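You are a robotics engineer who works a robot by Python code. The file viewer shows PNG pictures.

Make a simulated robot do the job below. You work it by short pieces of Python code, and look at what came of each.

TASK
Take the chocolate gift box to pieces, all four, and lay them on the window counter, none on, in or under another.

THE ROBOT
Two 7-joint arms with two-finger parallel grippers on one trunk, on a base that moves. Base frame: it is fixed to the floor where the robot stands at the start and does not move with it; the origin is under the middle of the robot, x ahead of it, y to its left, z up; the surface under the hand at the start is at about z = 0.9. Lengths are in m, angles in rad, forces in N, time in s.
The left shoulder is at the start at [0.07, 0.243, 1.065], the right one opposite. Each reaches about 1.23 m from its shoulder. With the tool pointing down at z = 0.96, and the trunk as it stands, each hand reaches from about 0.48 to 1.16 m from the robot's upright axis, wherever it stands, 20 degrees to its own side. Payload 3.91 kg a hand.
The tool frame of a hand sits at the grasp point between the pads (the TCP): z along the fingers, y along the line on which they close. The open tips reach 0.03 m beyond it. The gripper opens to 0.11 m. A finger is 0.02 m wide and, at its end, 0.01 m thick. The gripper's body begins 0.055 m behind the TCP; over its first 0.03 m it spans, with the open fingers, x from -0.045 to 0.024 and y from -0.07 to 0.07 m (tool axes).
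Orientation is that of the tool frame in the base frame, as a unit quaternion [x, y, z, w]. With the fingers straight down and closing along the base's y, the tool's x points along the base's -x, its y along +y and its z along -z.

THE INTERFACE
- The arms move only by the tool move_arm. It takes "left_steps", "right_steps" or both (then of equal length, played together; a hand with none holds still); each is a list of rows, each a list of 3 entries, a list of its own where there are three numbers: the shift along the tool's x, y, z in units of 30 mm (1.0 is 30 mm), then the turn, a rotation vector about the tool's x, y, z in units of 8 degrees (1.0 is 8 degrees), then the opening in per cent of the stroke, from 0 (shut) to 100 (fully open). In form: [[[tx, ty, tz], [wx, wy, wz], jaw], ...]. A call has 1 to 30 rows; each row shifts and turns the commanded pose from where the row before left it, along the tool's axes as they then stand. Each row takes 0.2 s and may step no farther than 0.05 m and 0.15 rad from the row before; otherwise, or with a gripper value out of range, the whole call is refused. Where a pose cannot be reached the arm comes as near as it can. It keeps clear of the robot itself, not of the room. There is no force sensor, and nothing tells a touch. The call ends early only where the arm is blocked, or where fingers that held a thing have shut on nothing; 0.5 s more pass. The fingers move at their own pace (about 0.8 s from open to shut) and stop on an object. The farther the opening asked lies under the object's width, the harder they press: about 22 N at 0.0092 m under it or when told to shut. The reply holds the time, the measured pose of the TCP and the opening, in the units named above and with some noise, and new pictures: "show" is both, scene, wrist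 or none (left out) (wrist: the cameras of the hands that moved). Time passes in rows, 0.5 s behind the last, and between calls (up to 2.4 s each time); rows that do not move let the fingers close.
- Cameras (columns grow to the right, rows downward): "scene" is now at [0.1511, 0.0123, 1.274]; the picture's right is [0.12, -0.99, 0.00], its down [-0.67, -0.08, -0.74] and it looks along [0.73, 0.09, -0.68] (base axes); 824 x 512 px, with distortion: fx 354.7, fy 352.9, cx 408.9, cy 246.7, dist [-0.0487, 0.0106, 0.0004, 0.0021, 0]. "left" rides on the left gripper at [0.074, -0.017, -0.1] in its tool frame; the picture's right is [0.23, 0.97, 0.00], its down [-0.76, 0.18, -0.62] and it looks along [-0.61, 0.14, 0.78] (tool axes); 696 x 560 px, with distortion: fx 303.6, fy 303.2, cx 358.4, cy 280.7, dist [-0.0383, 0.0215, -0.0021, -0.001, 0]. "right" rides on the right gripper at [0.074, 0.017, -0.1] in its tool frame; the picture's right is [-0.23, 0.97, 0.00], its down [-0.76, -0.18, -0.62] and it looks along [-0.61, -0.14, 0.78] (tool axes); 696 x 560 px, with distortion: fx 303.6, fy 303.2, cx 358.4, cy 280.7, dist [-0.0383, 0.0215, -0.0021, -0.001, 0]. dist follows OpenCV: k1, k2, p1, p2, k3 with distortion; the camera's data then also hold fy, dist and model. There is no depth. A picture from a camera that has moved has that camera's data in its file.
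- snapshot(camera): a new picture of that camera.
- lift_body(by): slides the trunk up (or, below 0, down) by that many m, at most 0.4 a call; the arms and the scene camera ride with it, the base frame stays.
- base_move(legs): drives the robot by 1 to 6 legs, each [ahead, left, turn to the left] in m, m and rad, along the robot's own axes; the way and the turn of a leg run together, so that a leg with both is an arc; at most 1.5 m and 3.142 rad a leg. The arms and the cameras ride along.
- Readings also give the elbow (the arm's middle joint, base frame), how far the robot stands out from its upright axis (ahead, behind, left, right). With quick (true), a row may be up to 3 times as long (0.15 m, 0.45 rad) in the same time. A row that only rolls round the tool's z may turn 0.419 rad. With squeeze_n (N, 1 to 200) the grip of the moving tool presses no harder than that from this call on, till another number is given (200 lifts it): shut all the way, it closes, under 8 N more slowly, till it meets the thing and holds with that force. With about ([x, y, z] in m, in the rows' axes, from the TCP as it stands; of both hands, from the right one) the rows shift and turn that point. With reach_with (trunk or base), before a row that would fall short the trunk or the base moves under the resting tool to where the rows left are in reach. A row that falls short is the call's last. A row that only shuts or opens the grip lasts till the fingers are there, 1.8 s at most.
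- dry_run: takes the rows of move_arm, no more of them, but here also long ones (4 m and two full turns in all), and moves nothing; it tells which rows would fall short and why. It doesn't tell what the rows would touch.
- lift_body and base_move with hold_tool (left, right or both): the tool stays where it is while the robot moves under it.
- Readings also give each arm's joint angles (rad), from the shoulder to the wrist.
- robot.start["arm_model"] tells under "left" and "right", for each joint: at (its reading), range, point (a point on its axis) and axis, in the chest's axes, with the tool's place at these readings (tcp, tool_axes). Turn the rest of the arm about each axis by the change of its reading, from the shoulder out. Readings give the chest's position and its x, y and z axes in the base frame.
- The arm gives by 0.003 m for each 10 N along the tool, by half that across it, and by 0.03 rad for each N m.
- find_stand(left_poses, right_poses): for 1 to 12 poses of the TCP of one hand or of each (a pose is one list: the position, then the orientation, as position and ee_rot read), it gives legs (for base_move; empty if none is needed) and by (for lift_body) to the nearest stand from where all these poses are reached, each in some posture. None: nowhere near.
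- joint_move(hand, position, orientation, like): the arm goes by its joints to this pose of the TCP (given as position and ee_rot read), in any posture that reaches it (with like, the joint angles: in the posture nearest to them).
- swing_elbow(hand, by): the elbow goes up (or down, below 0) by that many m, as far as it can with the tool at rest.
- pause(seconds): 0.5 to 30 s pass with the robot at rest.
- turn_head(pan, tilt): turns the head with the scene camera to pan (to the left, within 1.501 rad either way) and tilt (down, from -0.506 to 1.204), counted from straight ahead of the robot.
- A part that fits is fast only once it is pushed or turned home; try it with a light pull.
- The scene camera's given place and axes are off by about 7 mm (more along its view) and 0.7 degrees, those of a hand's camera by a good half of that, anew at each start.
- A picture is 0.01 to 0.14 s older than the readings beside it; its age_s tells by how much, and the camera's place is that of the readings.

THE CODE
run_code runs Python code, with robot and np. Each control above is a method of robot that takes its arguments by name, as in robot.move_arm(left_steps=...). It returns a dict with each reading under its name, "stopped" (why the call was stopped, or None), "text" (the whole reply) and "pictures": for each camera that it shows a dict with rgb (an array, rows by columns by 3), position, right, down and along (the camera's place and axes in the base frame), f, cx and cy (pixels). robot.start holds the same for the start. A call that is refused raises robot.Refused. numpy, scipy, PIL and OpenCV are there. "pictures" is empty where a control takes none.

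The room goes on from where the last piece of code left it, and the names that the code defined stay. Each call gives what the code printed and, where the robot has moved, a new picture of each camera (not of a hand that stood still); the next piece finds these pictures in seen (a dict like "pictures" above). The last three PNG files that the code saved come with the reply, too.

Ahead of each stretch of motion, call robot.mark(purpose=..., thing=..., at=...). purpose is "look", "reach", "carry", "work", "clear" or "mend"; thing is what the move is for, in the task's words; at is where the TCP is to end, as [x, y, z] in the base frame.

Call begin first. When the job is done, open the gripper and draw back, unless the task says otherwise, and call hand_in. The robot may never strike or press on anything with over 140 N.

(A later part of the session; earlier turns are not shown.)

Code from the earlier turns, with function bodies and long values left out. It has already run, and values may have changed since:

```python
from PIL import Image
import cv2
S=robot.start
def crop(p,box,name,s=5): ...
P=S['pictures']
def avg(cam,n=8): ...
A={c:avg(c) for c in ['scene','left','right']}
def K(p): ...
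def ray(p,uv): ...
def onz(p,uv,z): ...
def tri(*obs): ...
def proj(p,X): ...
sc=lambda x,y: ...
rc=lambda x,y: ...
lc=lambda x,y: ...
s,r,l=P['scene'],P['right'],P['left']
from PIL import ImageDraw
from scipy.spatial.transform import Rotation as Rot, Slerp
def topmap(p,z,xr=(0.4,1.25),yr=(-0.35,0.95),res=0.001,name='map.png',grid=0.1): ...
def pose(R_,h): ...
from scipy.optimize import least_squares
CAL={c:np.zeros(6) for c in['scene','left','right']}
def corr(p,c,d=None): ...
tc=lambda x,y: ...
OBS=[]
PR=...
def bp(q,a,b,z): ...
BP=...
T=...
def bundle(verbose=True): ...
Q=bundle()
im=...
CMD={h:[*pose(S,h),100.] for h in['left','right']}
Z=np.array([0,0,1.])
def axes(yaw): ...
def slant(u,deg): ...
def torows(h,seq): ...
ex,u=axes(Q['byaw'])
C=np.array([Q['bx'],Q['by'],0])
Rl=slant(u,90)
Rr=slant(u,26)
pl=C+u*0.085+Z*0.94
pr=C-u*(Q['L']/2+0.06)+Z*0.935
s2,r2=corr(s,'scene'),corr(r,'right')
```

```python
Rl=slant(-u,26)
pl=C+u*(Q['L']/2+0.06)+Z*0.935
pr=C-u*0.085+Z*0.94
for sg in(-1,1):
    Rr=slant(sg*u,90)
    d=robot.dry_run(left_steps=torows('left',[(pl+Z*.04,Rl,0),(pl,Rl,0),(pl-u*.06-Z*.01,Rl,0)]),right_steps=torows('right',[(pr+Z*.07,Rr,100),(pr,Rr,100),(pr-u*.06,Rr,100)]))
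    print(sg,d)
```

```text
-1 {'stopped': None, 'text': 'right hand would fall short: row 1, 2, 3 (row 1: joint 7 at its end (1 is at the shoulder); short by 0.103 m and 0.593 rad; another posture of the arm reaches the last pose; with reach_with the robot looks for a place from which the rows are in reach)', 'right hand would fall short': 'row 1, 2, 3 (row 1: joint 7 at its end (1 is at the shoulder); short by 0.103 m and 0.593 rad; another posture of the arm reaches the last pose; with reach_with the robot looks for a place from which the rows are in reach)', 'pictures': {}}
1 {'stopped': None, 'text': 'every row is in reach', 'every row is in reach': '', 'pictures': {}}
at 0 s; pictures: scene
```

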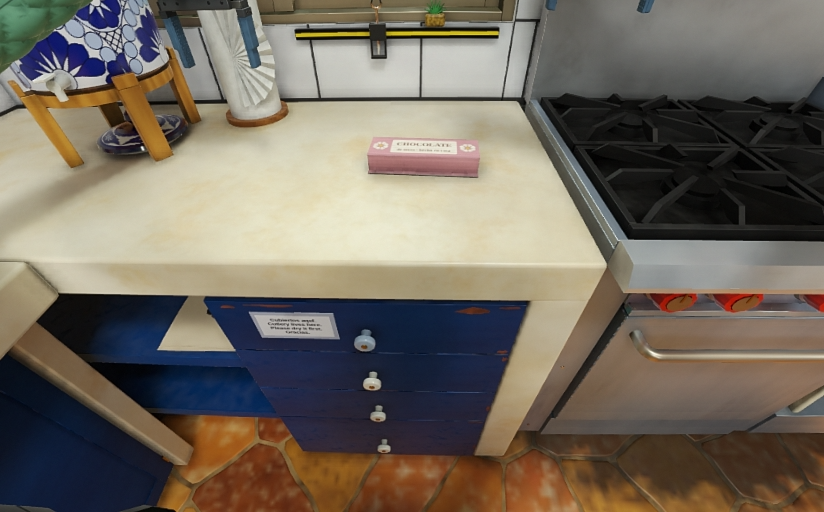

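```python
from scipy.interpolate import PchipInterpolator
def ease(n):
    t=np.arange(1,n+1)/n; return 0.35*t+0.65*(3*t*t-2*t**3)
def bez(start,ctrl,R1,j1,n,rw=(0,1),jw=(0,.7)):
    """Bezier from start through control points; rotation and jaw blended inside windows"""
    p0,R0,j0=start;pts=np.array([p0]+list(ctrl));out=[];rv=(R0.inv()*R1).as_rotvec()
    for t in ease(n):
        q=pts.copy()
        while len(q)>1:q=q[:-1]*(1-t)+q[1:]*t
        a=np.clip((t-rw[0])/(rw[1]-rw[0]),0,1);b=np.clip((t-jw[0])/(jw[1]-jw[0]),0,1)
        out.append((q[0],R0*Rot.from_rotvec(rv*a),j0+(j1-j0)*b))
    return out
LAST=S
def go(left=None,right=None,dry=False,**kw):
    global LAST
    seqs={h:list(v) for h,v in(('left',left),('right',right)) if v}
    n=max(map(len,seqs.values()))
    for h in seqs: seqs[h]+= [seqs[h][-1]]*(n-len(seqs[h]))
    a={h+'_steps':torows(h,v) for h,v in seqs.items()}
    d=robot.dry_run(**a)
    if dry or 'every row is in reach' not in d['text']:
        print('DRY',d['text'],{k:(max(np.linalg.norm(r_[0]) for r_ in v)*.03,max(np.linalg.norm(r_[1]) for r_ in v)*np.radians(8)) for k,v in a.items()});return None
    o=robot.move_arm(**a,**kw);LAST=o
    print('stopped',o['stopped'],'t',o['t'])
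    for h,v in seqs.items():
        CMD[h]=list(v[-1]);p,R=pose(o,h)
        print(h,p,'err',p-CMD[h][0],'rot',(R*CMD[h][1].inv()).as_rotvec(),'grip',o[h+'_grip_width'],'q',o[h+'_joint angles'],'elbow',o[h+'_elbow'])
    if o['stopped']:print(o['text'])
    return o
Rl=slant(-u,26);Rr=slant(u,90)
pl=C+u*(Q['L']/2+0.07)+Z*0.955
pr=C-u*0.09+Z*0.995
robot.mark(purpose='reach',thing='chocolate gift box (sleeve)',at=list(map(float,pr)))
Ls=bez(CMD['left'],[pl+u*.05+Z*.06,pl],Rl,0,20)
Rs=bez(CMD['right'],[pr+Z*.09,pr],Rr,100,20)
o=go(Ls,Rs)
```

```text
stopped None t 5.2
left [0.7988 0.2478 0.9558] err [-0.0024 -0.0011  0.0008] rot [ 0.0023 -0.0027 -0.0033] grip 0.0002 q [1.395, 1.049, -1.363, 1.724, 2.45, -0.984, 1.984] elbow [0.3663, 0.6969, 1.0175]
right [ 0.8124 -0.0228  0.9964] err [-0.0001 -0.0005  0.0014] rot [ 0.0014 -0.0014 -0.0049] grip 0.1098 q [1.888, 0.475, -1.766, 1.621, -1.299, 1.504, -0.497] elbow [0.5423, -0.4549, 1.215]
at 5 s; pictures: scene, right, left
```

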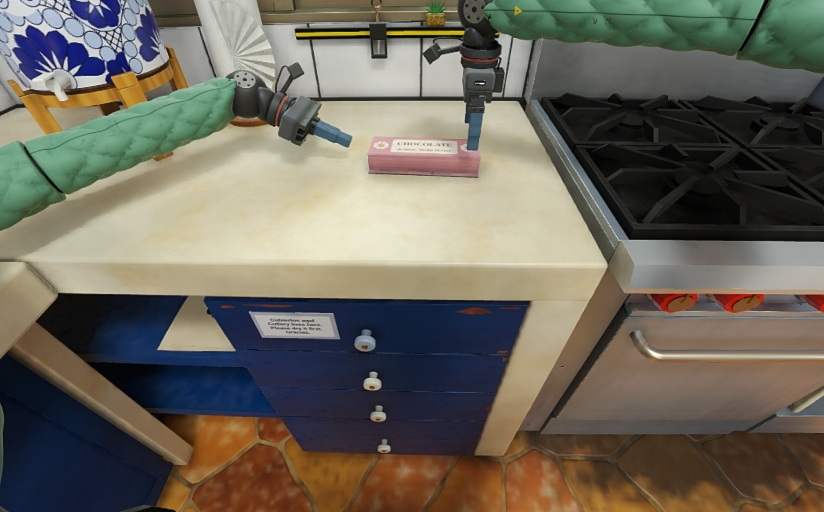

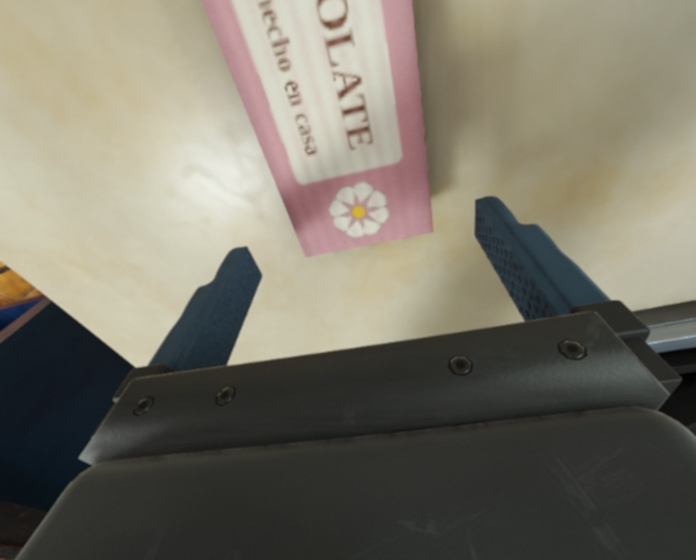

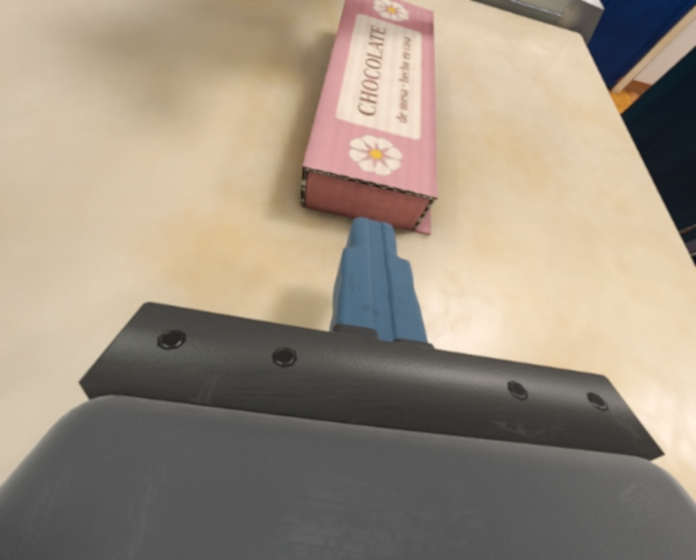

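```python
B={c:avg(c,6) for c in ['scene','left','right']};RB=LAST
crop(B['left'],(285,120,455,250),'a.png',8)
crop(B['right'],(280,150,450,280),'b.png',8)
crop(B['scene'],(220,50,400,190),'c.png',7)
for c in['left','right']:
    print(c,B[c]['position'],{n:proj(corr(B[c],c),BP[n](Q))[0].round(1) for n in BP})
```

```text
left [0.8171 0.3066 1.0666] {'flowerL': array([377.3, 156.8]), 'flowerR': array([391.9,  11.9]), 'nearL': array([438.5, 199.4]), 'farL': array([306.1, 168.7]), 'nearR': array([433.9,  12.8]), 'farR': array([350.6, -14.6]), 'flL': array([430.5, 236. ]), 'flR': array([429.,  58.])}
right [0.826  0.0528 1.0959] {'flowerL': array([  -20.2, -1399.1]), 'flowerR': array([359., 211.]), 'nearL': array([-1514.3, -3915.1]), 'farL': array([    19.7, -10882. ]), 'nearR': array([305.9, 255.9]), 'farR': array([431.7, 231.4]), 'flL': array([ -227.4, -1011.6]), 'flR': array([298.5, 230.9])}
at 5 s; pictures: a.png, b.png, c.png
```

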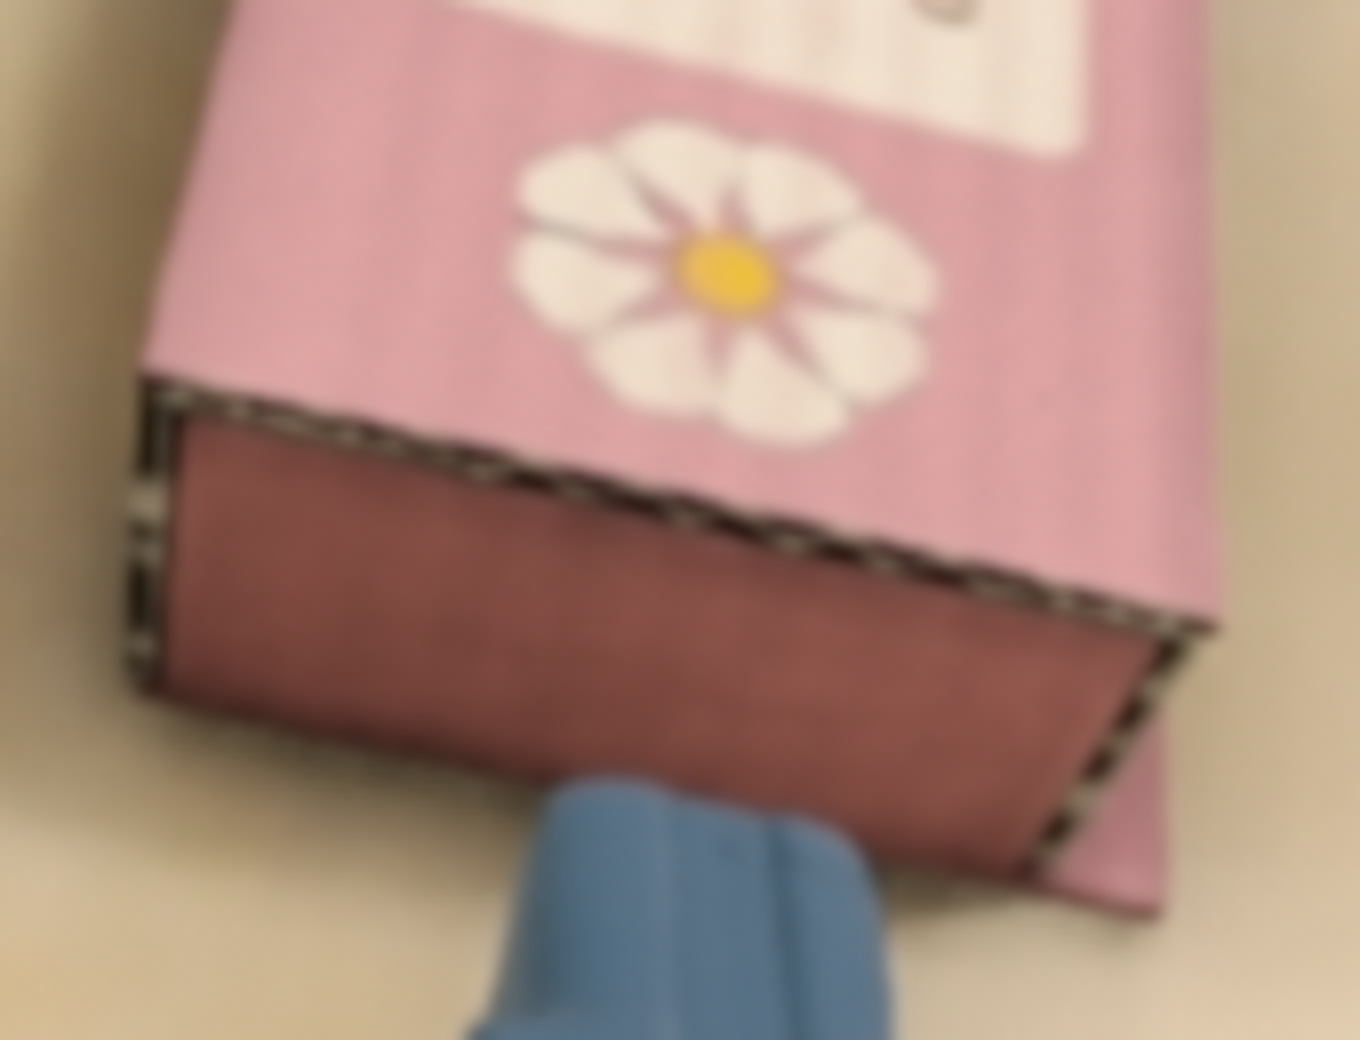

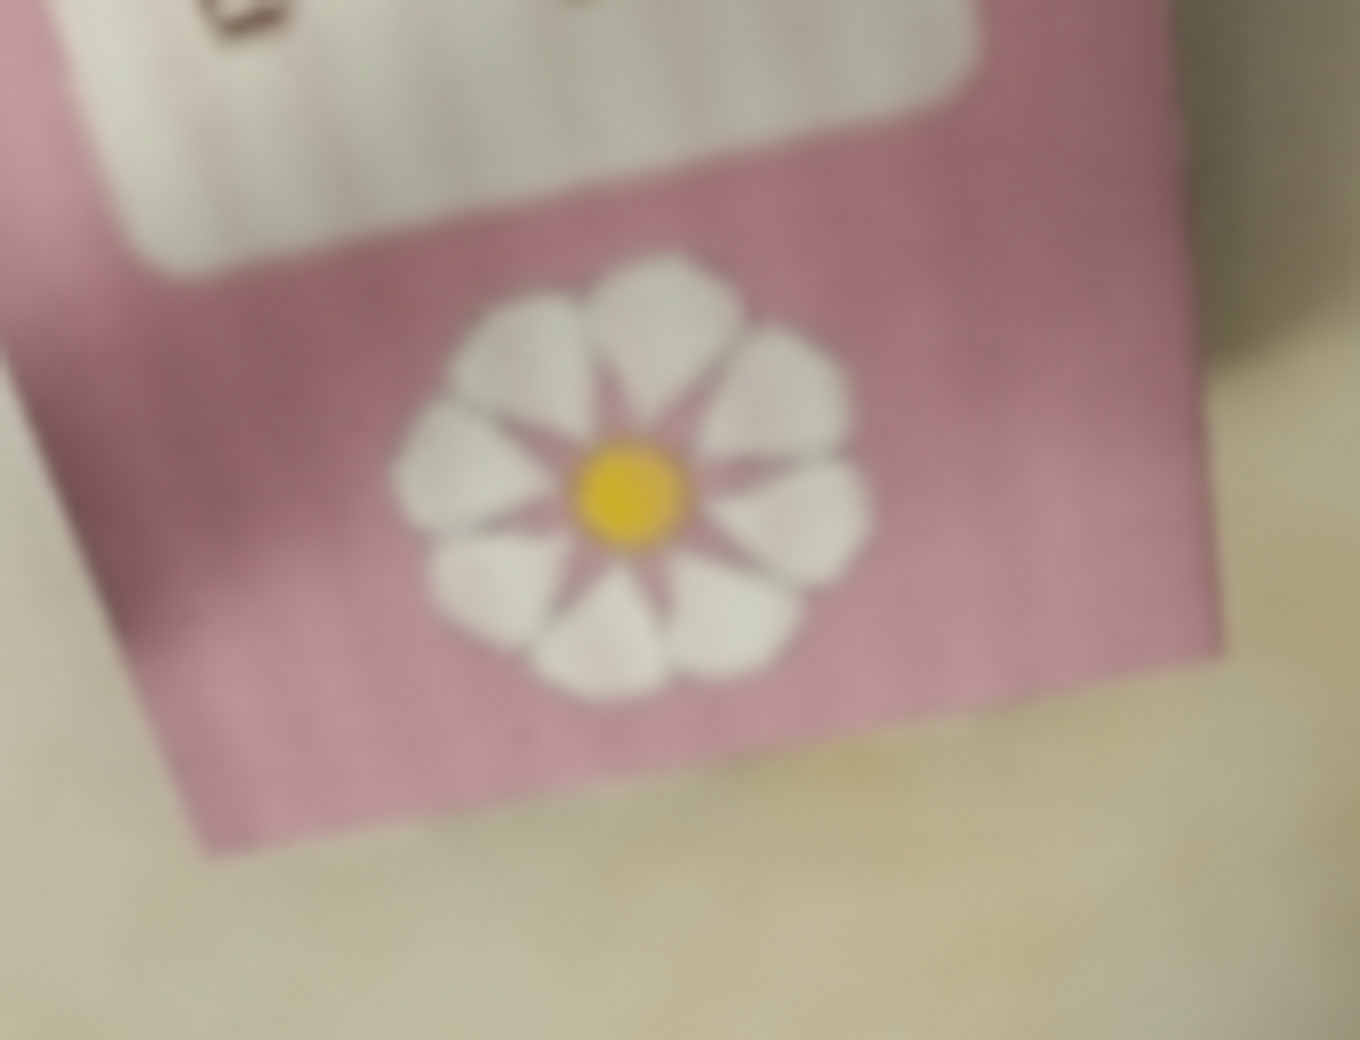

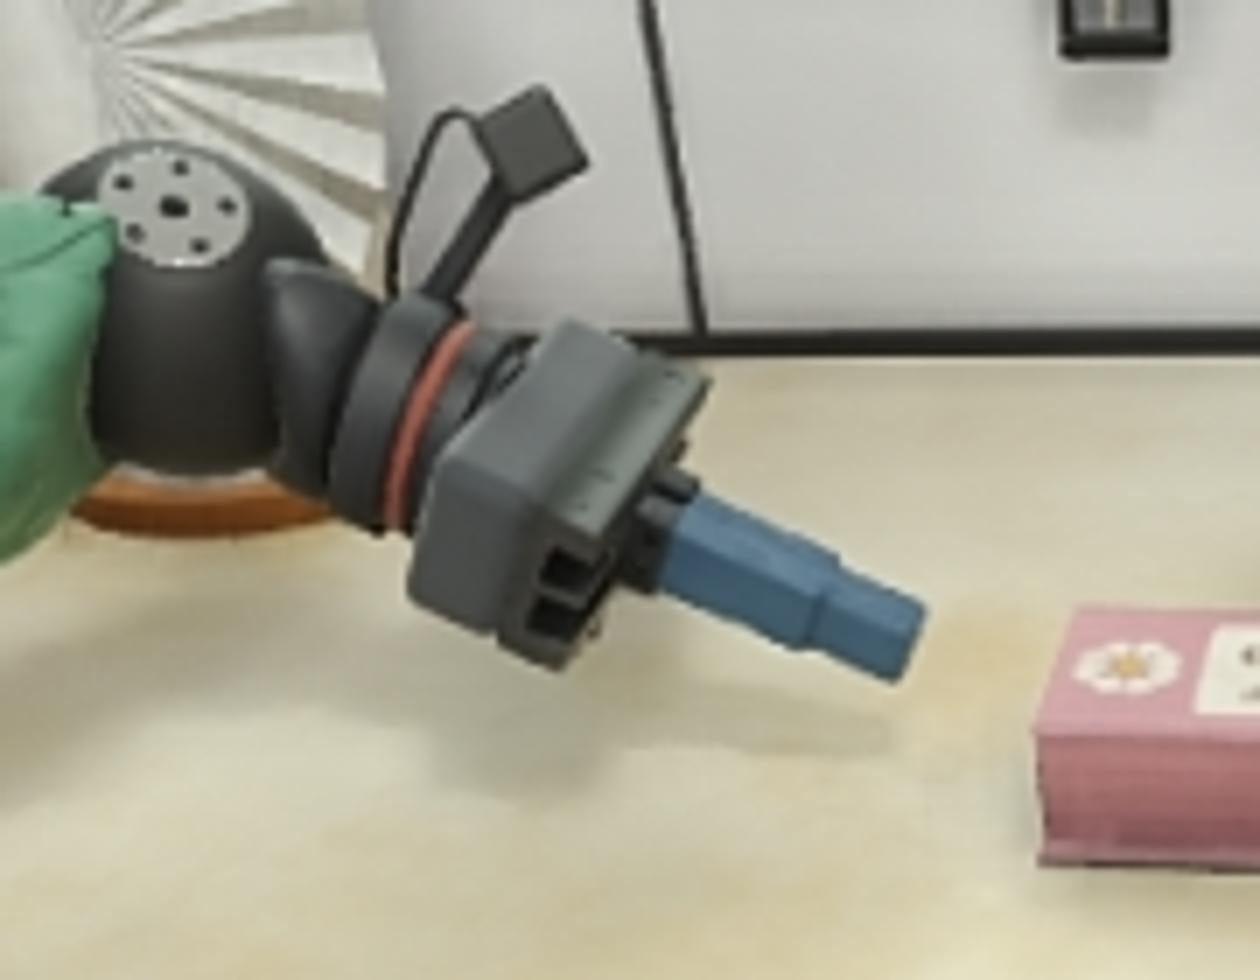

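```python
def cc(box,sca): return lambda x,y:(box[0]+x/sca-.5,box[1]+y/sca-.5)
f1=cc((285,120),8);f2=cc((280,150),8);f3=cc((220,50),7)
for n,uv in dict(flowerL=(728,274),nearL=(1222,624),farL=(140,368),flL=(1166,905)).items(): OBS.append(('left',B['left'],f1(*uv),BP[n],.8))
OBS.append(('left',B['left'],(391,9.5),BP['flowerR'],1.5))
for n,uv in dict(flowerR=(629,494),nearR=(204,862),farR=(1226,657)).items(): OBS.append(('right',B['right'],f2(*uv),BP[n],.8))
Q=bundle()
ex,u=axes(Q['byaw']);C=np.array([Q['bx'],Q['by'],0])
def onplane(p,uv,pt,n):
    o,d=ray(p,uv);return o+d*((pt-o)@n)/(d@n)
lb=corr(B['left'],'left')
for uv in [(185,422),(165,685),(1158,648),(1020,868),(650,520),(655,487),(1160,922),(400,745),(400,765)]:
    X=onplane(lb,f1(*uv),C+u*Q['L']/2,u);print(uv,X,(X-C)@ex)
```

```text
scene [-0.0027  0.0053 -0.0105 -0.0057 -0.009   0.0063] [0.0046 0.0045 0.0033 0.0063 0.006  0.0035]
left [-0.0056 -0.0006  0.0011  0.0002 -0.0001 -0.0057] [0.0003 0.0005 0.0005 0.0022 0.0018 0.0017]
right [-0.     -0.0019  0.0006 -0.0009  0.0032 -0.0055] [0.0003 0.0005 0.0006 0.0021 0.0019 0.0016]
{'bx': (0.8095, 0.0003), 'by': (0.0677, 0.0004), 'byaw': (0.0363, 0.0017), 'L': (0.2229, 0.0005), 'W': (0.0795, 0.0004), 'zt': (0.9351, 0.0006), 'H': (0.0357, 0.0006), 'F': (0.0108, 0.0004), 'fl': (0.089, 0.0003), 'xb': (0.0235, 0.0006), 'zb': (-0.0632, 0.0006), 'y1': (0.0247, 0.0003), 'y2': (0.045, 0.0005), 'fw': (0.0094, 0.0002), 'ft': (0.0293, 0.0005)}
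[ 1.4  0.5  0.4  0.6 -0.4 -0.3  0.  -0.5  0.2 -0.1 -0.9 -0.5 -1.2  0.1
  0.3  0.3 -1.1 -0.1 -0.  -0.3  1.  -0.2 -1.5  1.   0.3 -0.3 -0.3  0.6
  1.1  0.4  0.2 -0.7  0.7 -1.  -1.2  0.7  0.4  0.4 -0.7  0.6 -0.1 -0.5
 -0.  -0.1  0.1 -0.9 -0.5 -0.2 -0.1  0.3 -0.1  0.   0.  -0.1 -0.3 -0.
  0.4  1.8 -0.2  1.5 -0.  -0.9 -0.4 -0.8 -0.   0.9 -0.2  0.1 -0.3 -0.3
 -0.1 -0.7  0.4  0.3  0.4 -0.2  1.6 -0.  -0.5  1.5  0.8 -0.5  1.4  0.1
  0.6 -1.  -0.1  0.3]
(185, 422) [0.8426 0.1804 0.9308] 0.03710762617440784
(165, 685) [0.8425 0.1804 0.9009] 0.037066947060774756
(1158, 648) [0.7692 0.1777 0.931 ] -0.036324992399416715
(1020, 868) [0.7689 0.1777 0.9015] -0.03655290733127348
(650, 520) [0.8088 0.1792 0.9318] 0.0032772865528927163
(655, 487) [0.8092 0.1792 0.9351] 0.0036759856371726524
(1160, 922) [0.7547 0.1772 0.8983] -0.05078184848650659
(400, 745) [0.8228 0.1797 0.8998] 0.017338796593609294
(400, 765) [0.8224 0.1797 0.8971] 0.016975301893811814
at 5 s; pictures: none, as the robot has not moved
```

```python
Rl=slant(-u,24);Rr=slant(u,90)
def push_tcp(depth):
    corner=C+u*(Q['L']/2-depth)+Z*0.9205
    return corner-Rl.apply([0.01,0,0.0295])
pr=C-u*0.092+Z*0.9365
pl=push_tcp(-0.008)+ex*.001
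robot.mark(purpose='reach',thing='chocolate gift box (sleeve)',at=list(map(float,pr)))
Ls=bez(CMD['left'],[pl+u*.012+Z*.002,pl],Rl,0,7)
Rs=bez(CMD['right'],[pr],Rr,92,7)
Rs+=[(pr,Rr,0)]
o=go(Ls,Rs,squeeze_n=12)
```

```text
stopped None t 8.3
left [0.8041 0.2172 0.9244] err [-0.001  -0.0009  0.001 ] rot [-0.0017 -0.0016  0.0002] grip 0.0002 q [1.335, 1.012, -1.354, 1.726, 2.456, -0.923, 1.951] elbow [0.3823, 0.6822, 0.9976]
right [ 0.8123 -0.0252  0.9389] err [-0.0006 -0.0009  0.0024] rot [-0.     -0.      0.0033] grip 0.0807 q [1.831, 0.482, -1.789, 1.641, -1.356, 1.456, -0.487] elbow [0.5528, -0.4605, 1.1821]
at 8 s; pictures: scene, right, left
```

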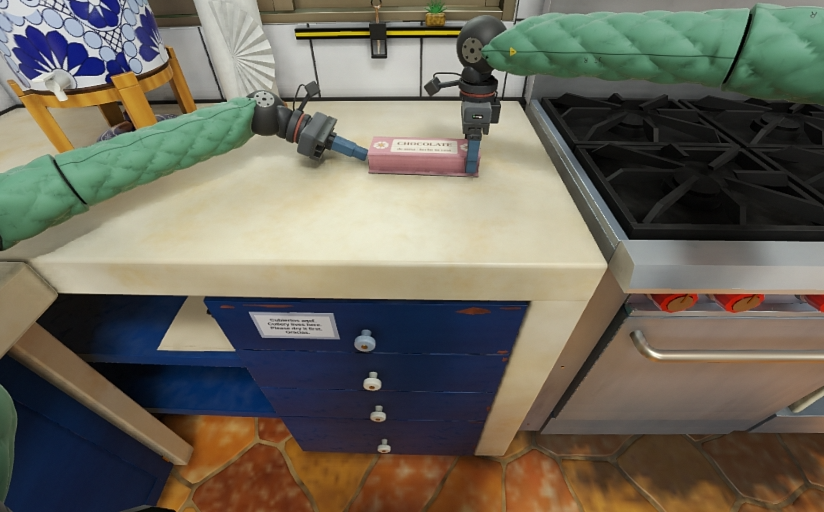

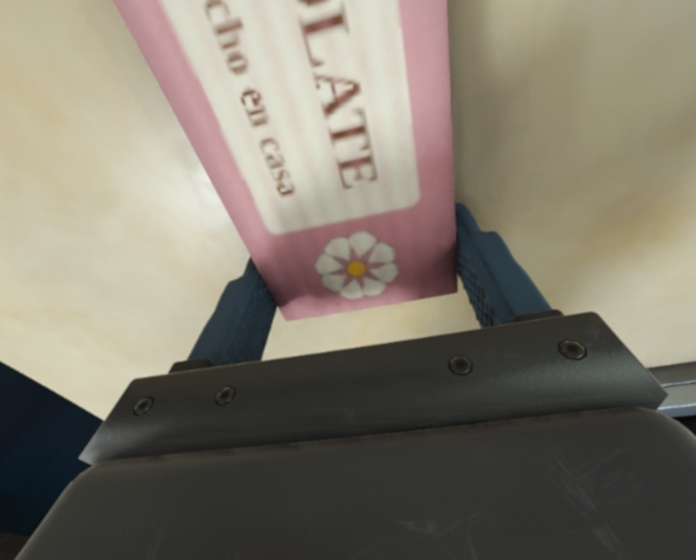

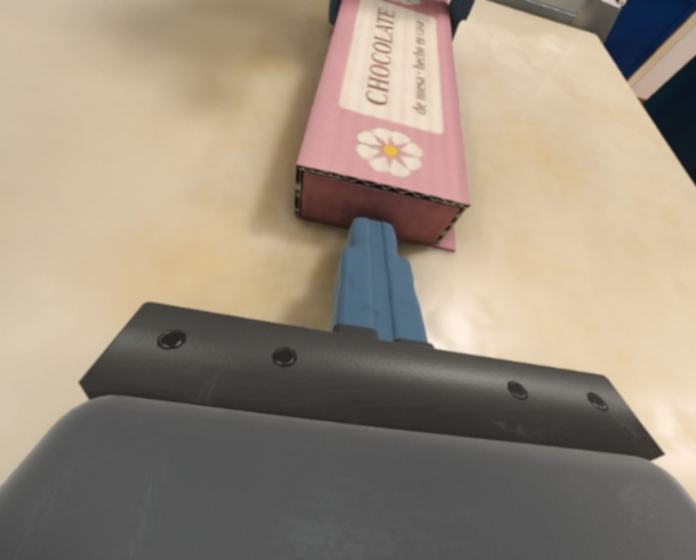

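```python
pl=push_tcp(0.0205)+ex*.001-Z*.0007
robot.mark(purpose='work',thing='inner box of the chocolate gift box',at=list(map(float,pl)))
o=go(bez(CMD['left'],[pl],Rl,0,7))
D={c:avg(c,4) for c in ['scene']}
crop(D['scene'],(280,90,520,200),'c.png',6)
```

```text
stopped None t 10.0
left [0.8044 0.1946 0.9244] err [-0.0017  0.005   0.0017] rot [ 0.0066 -0.0019  0.0021] grip 0.0002 q [1.358, 0.984, -1.382, 1.735, 2.436, -0.89, 1.979] elbow [0.3928, 0.6719, 1.0013]
at 10 s; pictures: scene, right, left, c.png
```

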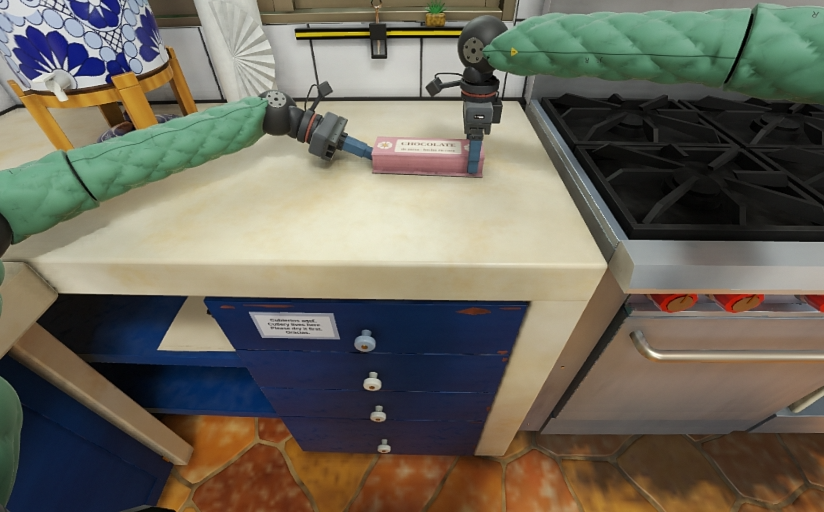

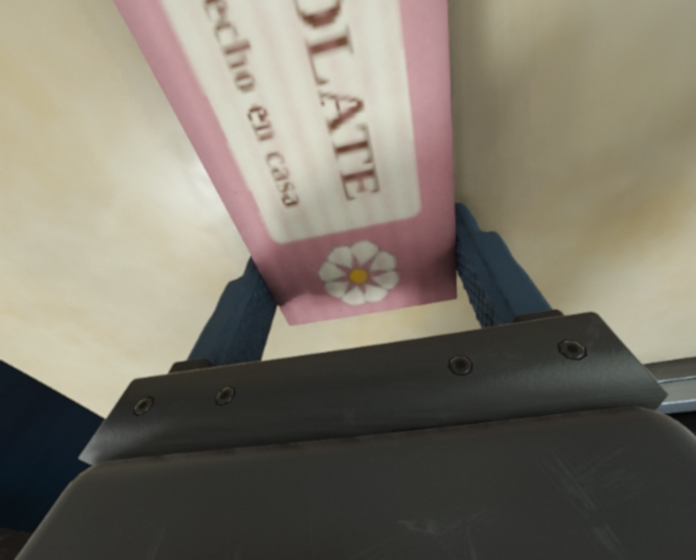

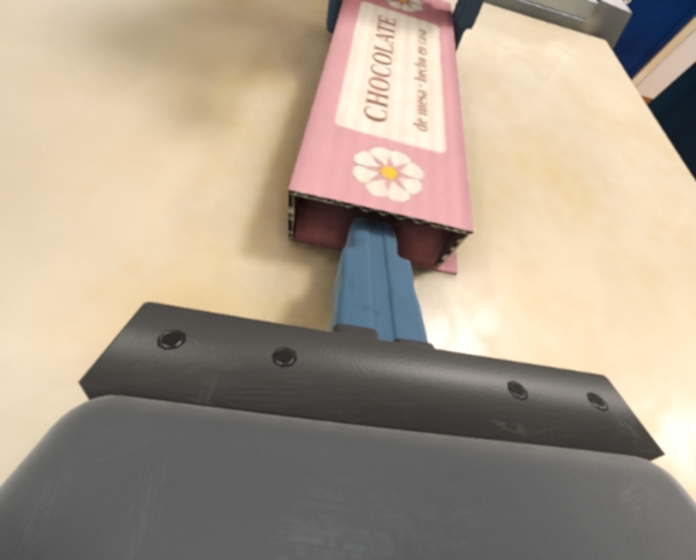

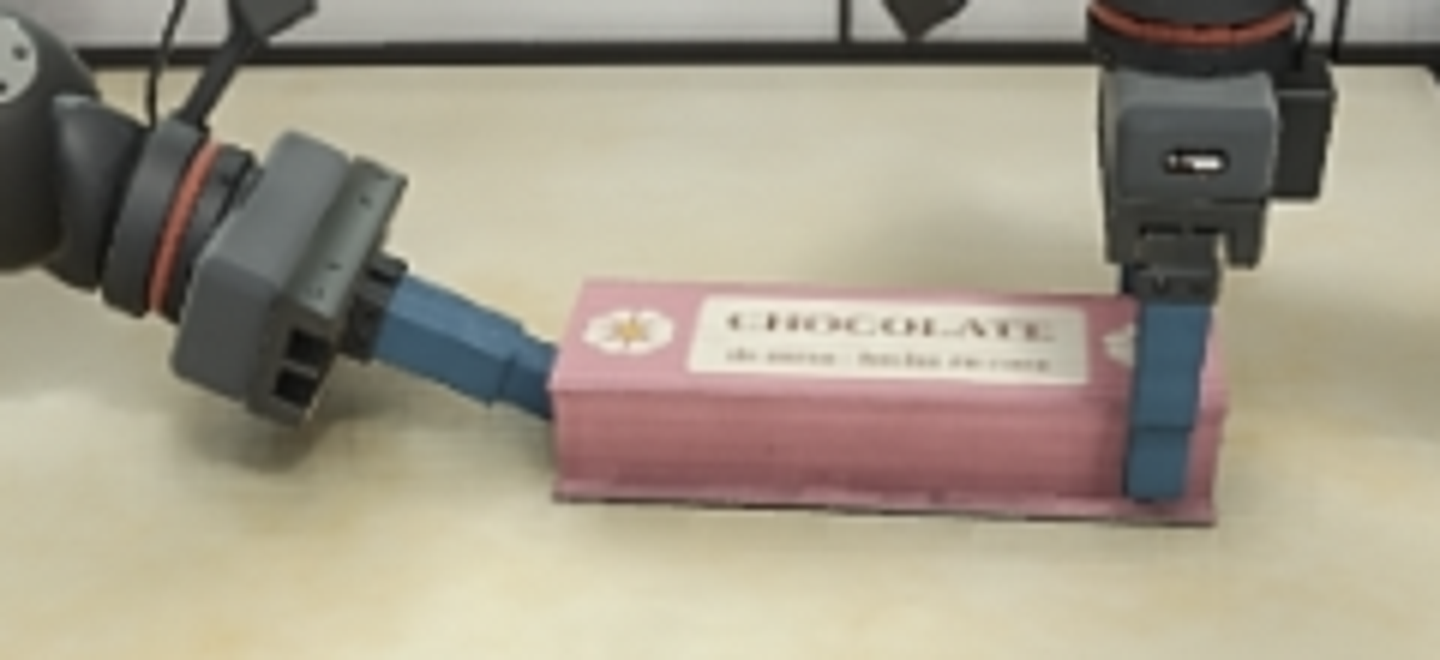

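```python
D={c:avg(c,10) for c in ['scene','left','right']}
def cropg(p,box,name,s=5,g=.55):
    im=Image.fromarray((255*(p['rgb']/255.)**g).astype(np.uint8)).crop(box); im=im.resize((im.width*s,im.height*s),Image.BICUBIC); im.save(name)
cropg(D['left'],(275,160,490,300),'a.png',7)
cropg(A['right'],(445,115,525,215),'b.png',12,1)
cropg(B['left'],(285,150,455,250),'c.png',8)
print(D['right']['position'],D['left']['position'])
```

```text
[0.8273 0.0462 1.0372] [0.8211 0.2554 1.0326]
at 10 s; pictures: a.png, b.png, c.png
```

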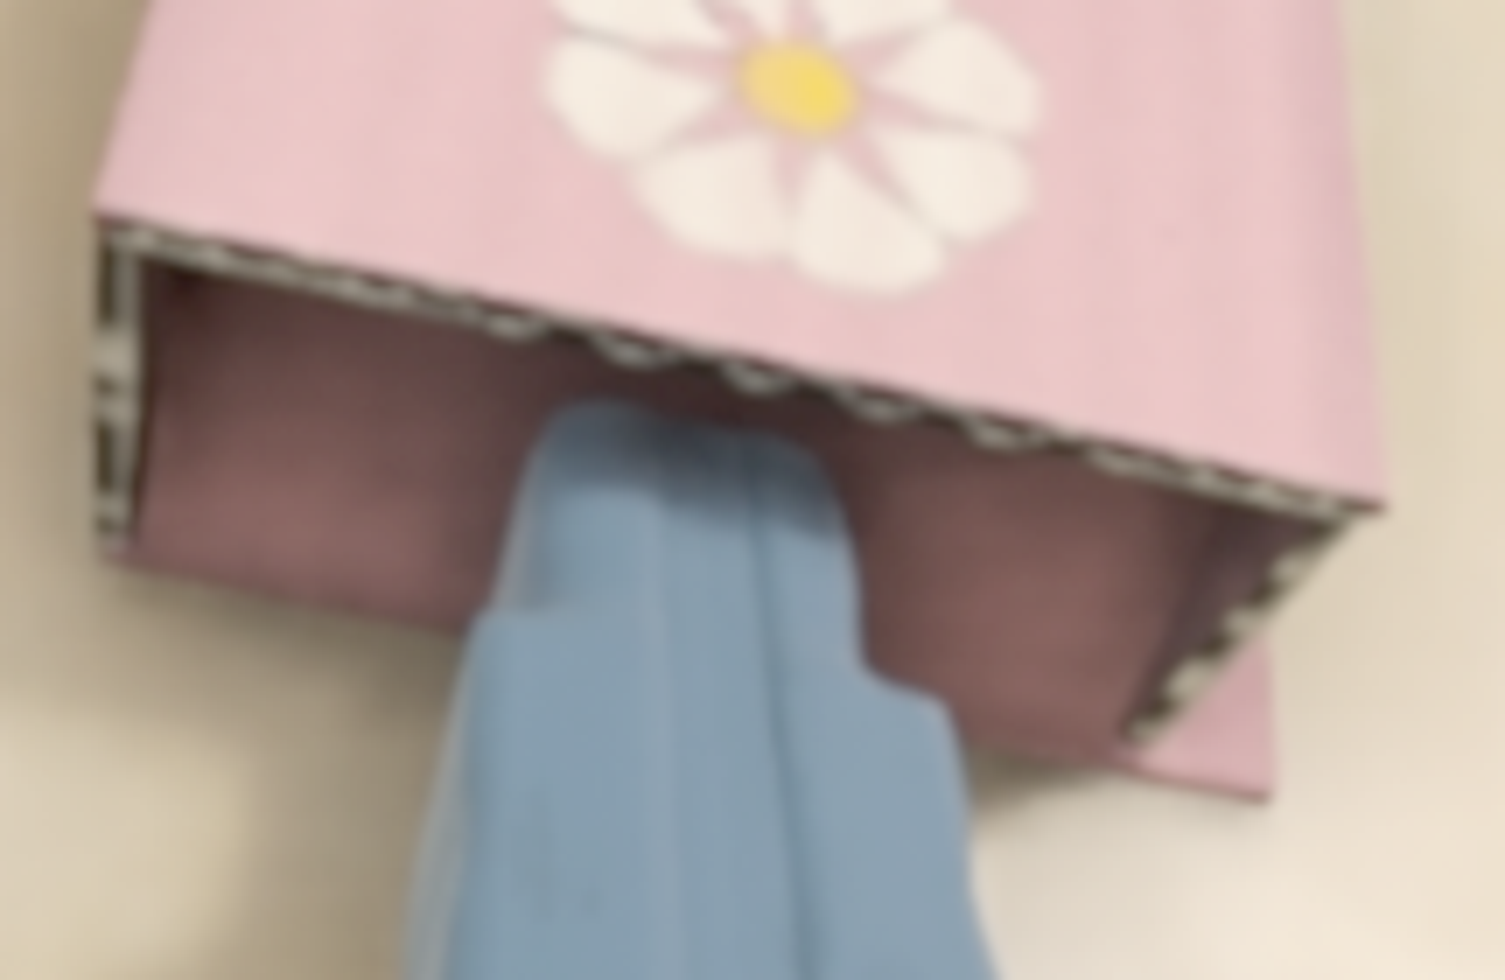

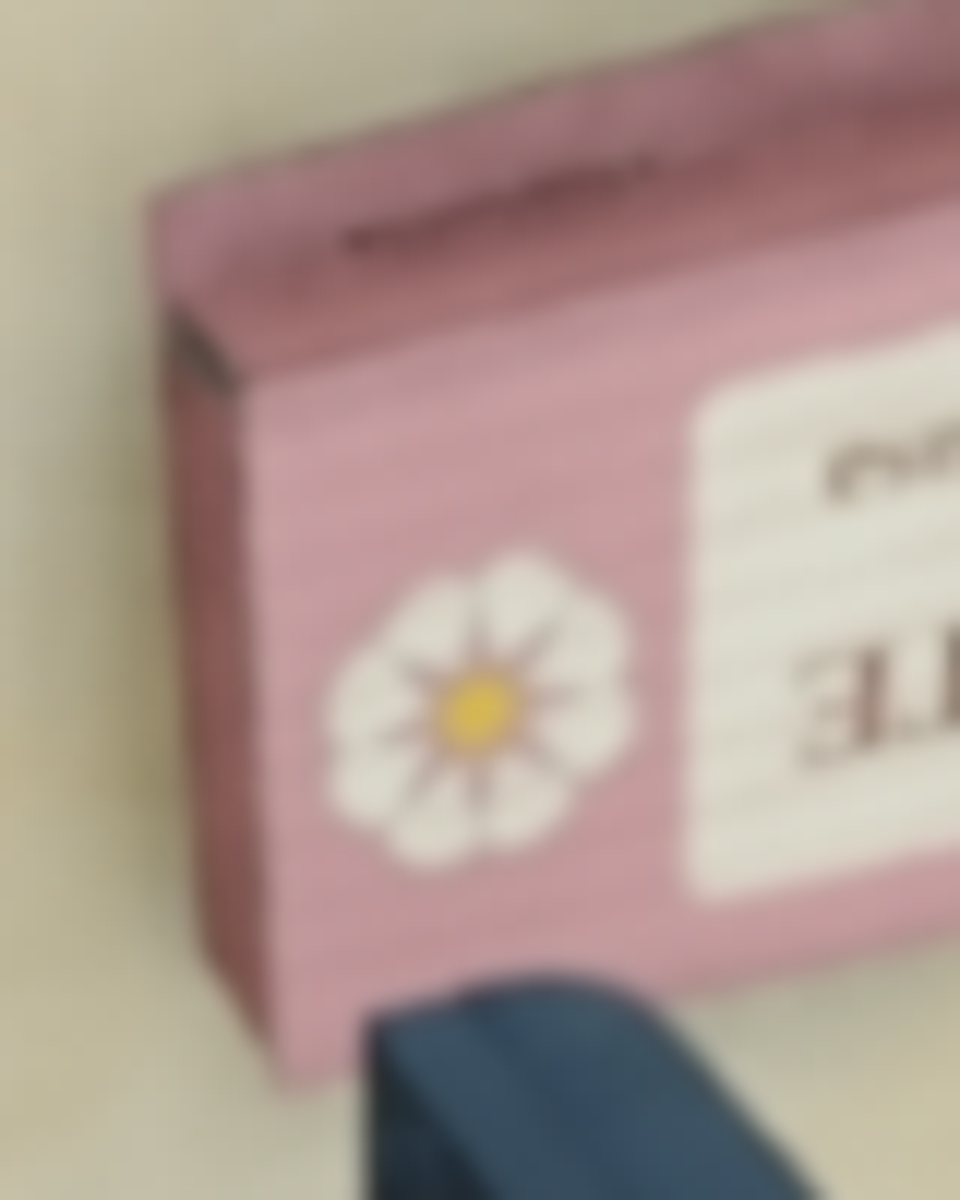

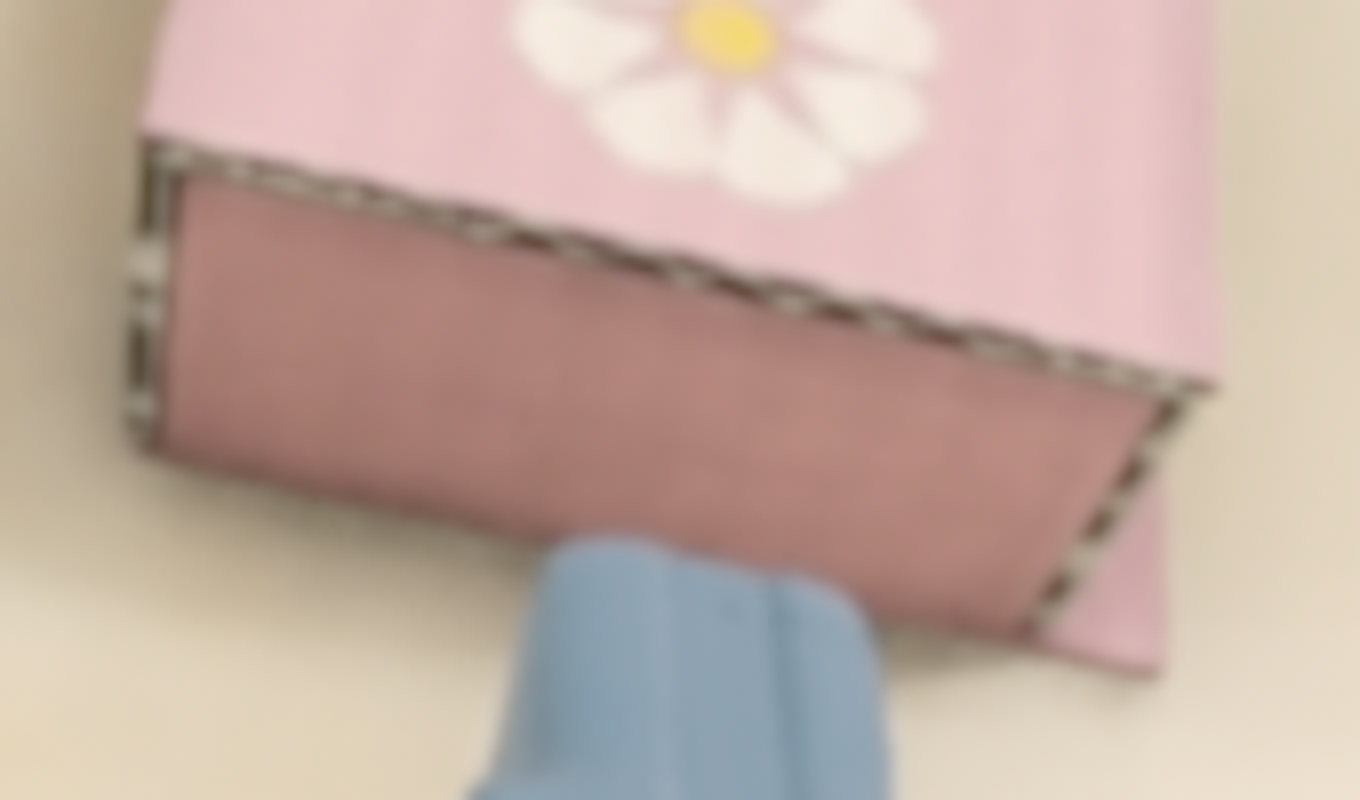

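```python
def avgf(cam,n=20):
    ims=[]
    for i in range(n):
        p=robot.snapshot(camera=cam)['pictures'][cam]; ims.append(p['rgb'].astype(float))
    p=dict(p);p['f32']=np.mean(ims,0);p['rgb']=p['f32'].round().astype(np.uint8);return p
D={c:avgf(c) for c in ['scene','left','right']}
ld=corr(D['left'],'left');g=cc((275,160),7)
a=onz(ld,g(92,208),Q['zt']);b=onz(ld,g(1388,502),Q['zt']);print(a,b,np.linalg.norm(a-b),onz(ld,g(800,90),Q['zt']),onz(ld,g(1274,793),Q['zt']-Q['H']))
p_,R_=pose(LAST,'left');print('tip corner',p_+R_.apply([.0095,0,.0295]))
def enh(p,box,sca,lo,hi):
    x=p['f32'][box[1]:box[3],box[0]:box[2]];x=cv2.resize(x,None,fx=sca,fy=sca,interpolation=cv2.INTER_CUBIC)
    return Image.fromarray((255*np.clip((x-np.array(lo))/(np.array(hi)-np.array(lo)),0,1)).astype(np.uint8))
im=enh(D['left'],(275,160,490,300),7,[15,5,5],[115,70,70]);im.save('a.png')
d=ImageDraw.Draw(im);E=(a+b)/2;E[2]=0
def dl(d,p,pts,box,sca,col):
    uv=(proj(p,np.array(pts))+.5-np.array(box[:2]))*sca;d.line([tuple(x) for x in uv],fill=col,width=1)
for dd,col in((0,'white'),(.007,'cyan')):
    dl(d,ld,[E-u*dd+ex*x+Z*z for x,z in[(.0368,.931),(.0368,.8995),(-.0368,.8995),(-.0368,.931)]],(275,160),7,col)
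dl(d,ld,[E-u*dd+ex*x+Z*z for x,z,dd in[(.0368,.931,.01),(.0368,.8995,0),(-.0368,.8995,0),(-.0368,.931,.01)]],(275,160),7,'yellow')
im.save('b.png')
crop(D['scene'],(360,125,500,190),'c.png',10)
```

```text
[0.8473 0.1706 0.9351] [0.767  0.1678 0.9351] 0.08032753323328701 [0.8074 0.1464 0.9351] [0.7559 0.1671 0.8994]
tip corner [0.8056 0.1638 0.9209]
at 10 s; pictures: a.png, b.png, c.png
```

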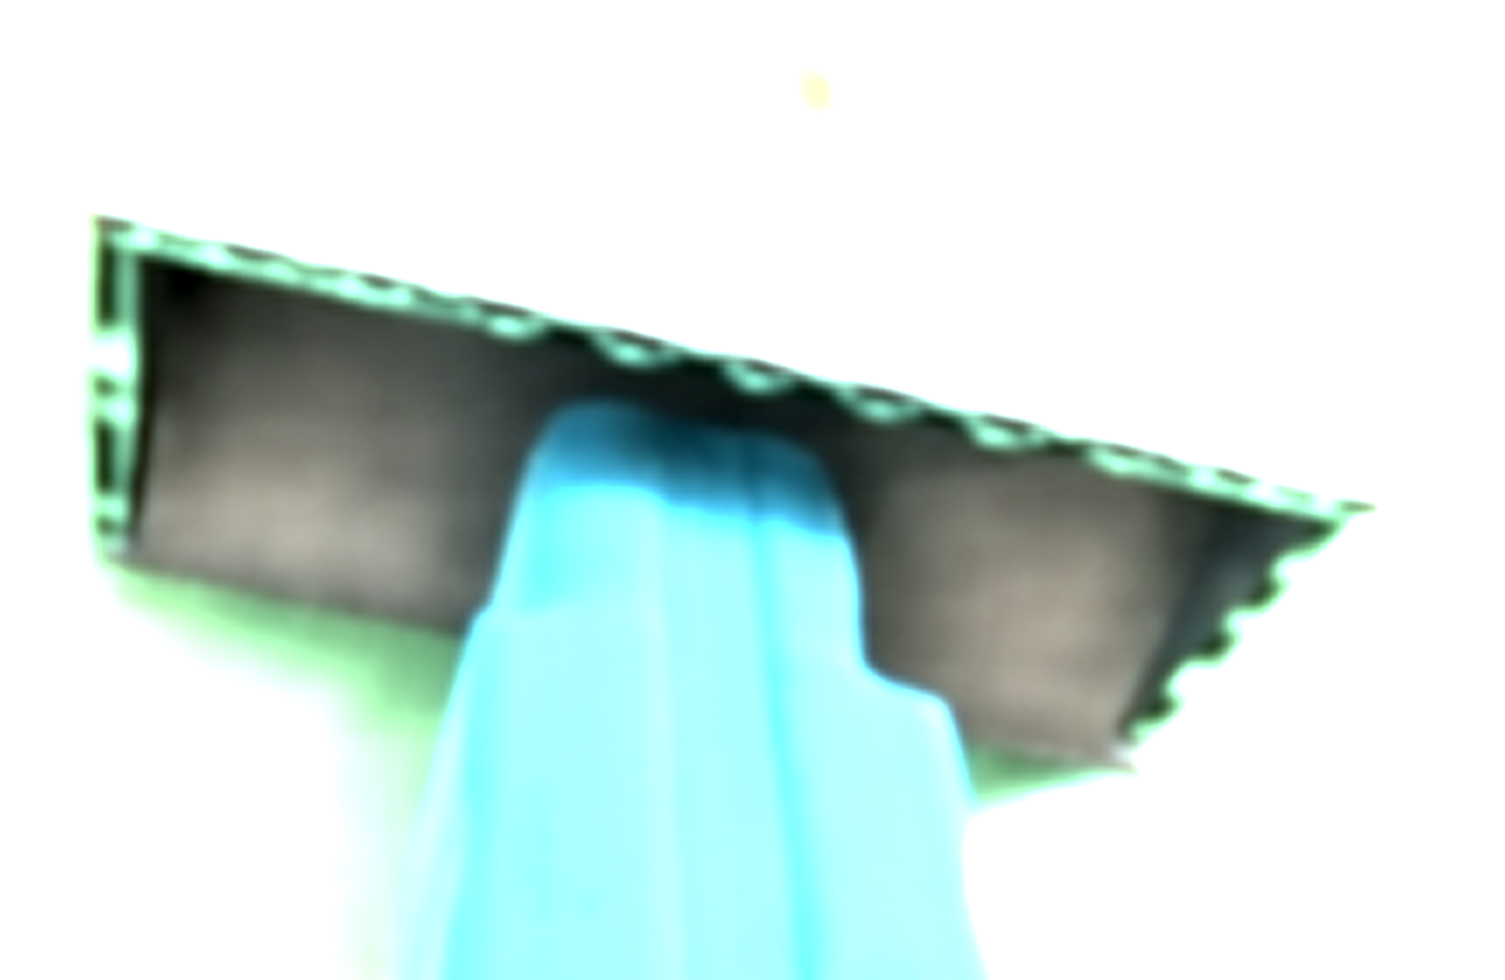

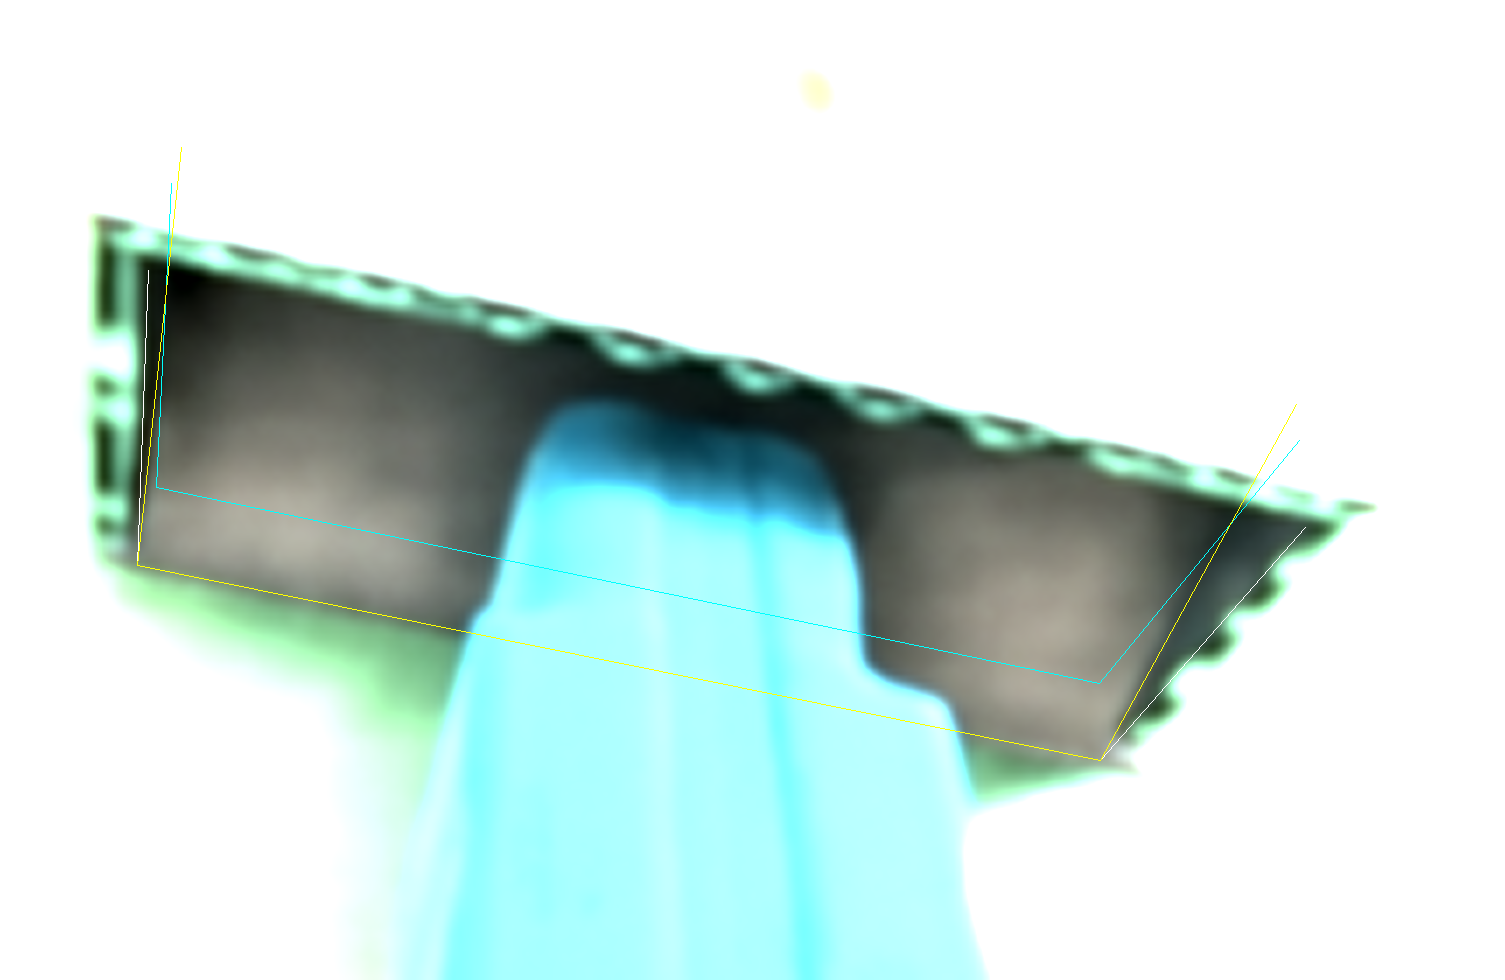

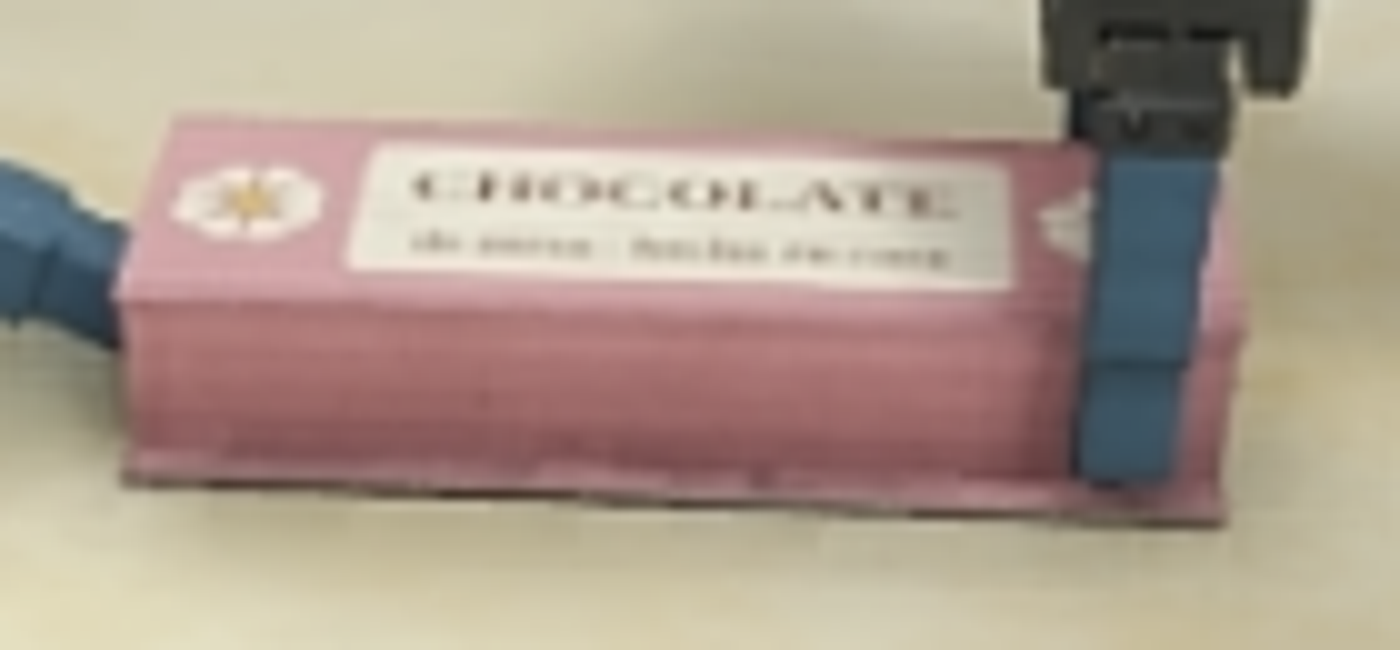

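```python
pl=push_tcp(-0.012)+ex*.001+Z*.002
robot.mark(purpose='mend',thing='end of the chocolate gift box',at=list(map(float,pl)))
o=go(bez(CMD['left'],[pl],Rl,0,4))
E_={c:avgf(c,10) for c in ['scene','left','right']}
cropg(E_['left'],(275,130,490,270),'a.png',7,.7)
```

```text
stopped None t 11.2
left [0.8038 0.2196 0.9266] err [-0.0011 -0.0025  0.0012] rot [-0.0048 -0.0033  0.0029] grip 0.0002 q [1.339, 1.016, -1.354, 1.726, 2.461, -0.929, 1.948] elbow [0.3792, 0.6841, 0.9978]
at 11 s; pictures: scene, right, left, a.png
```

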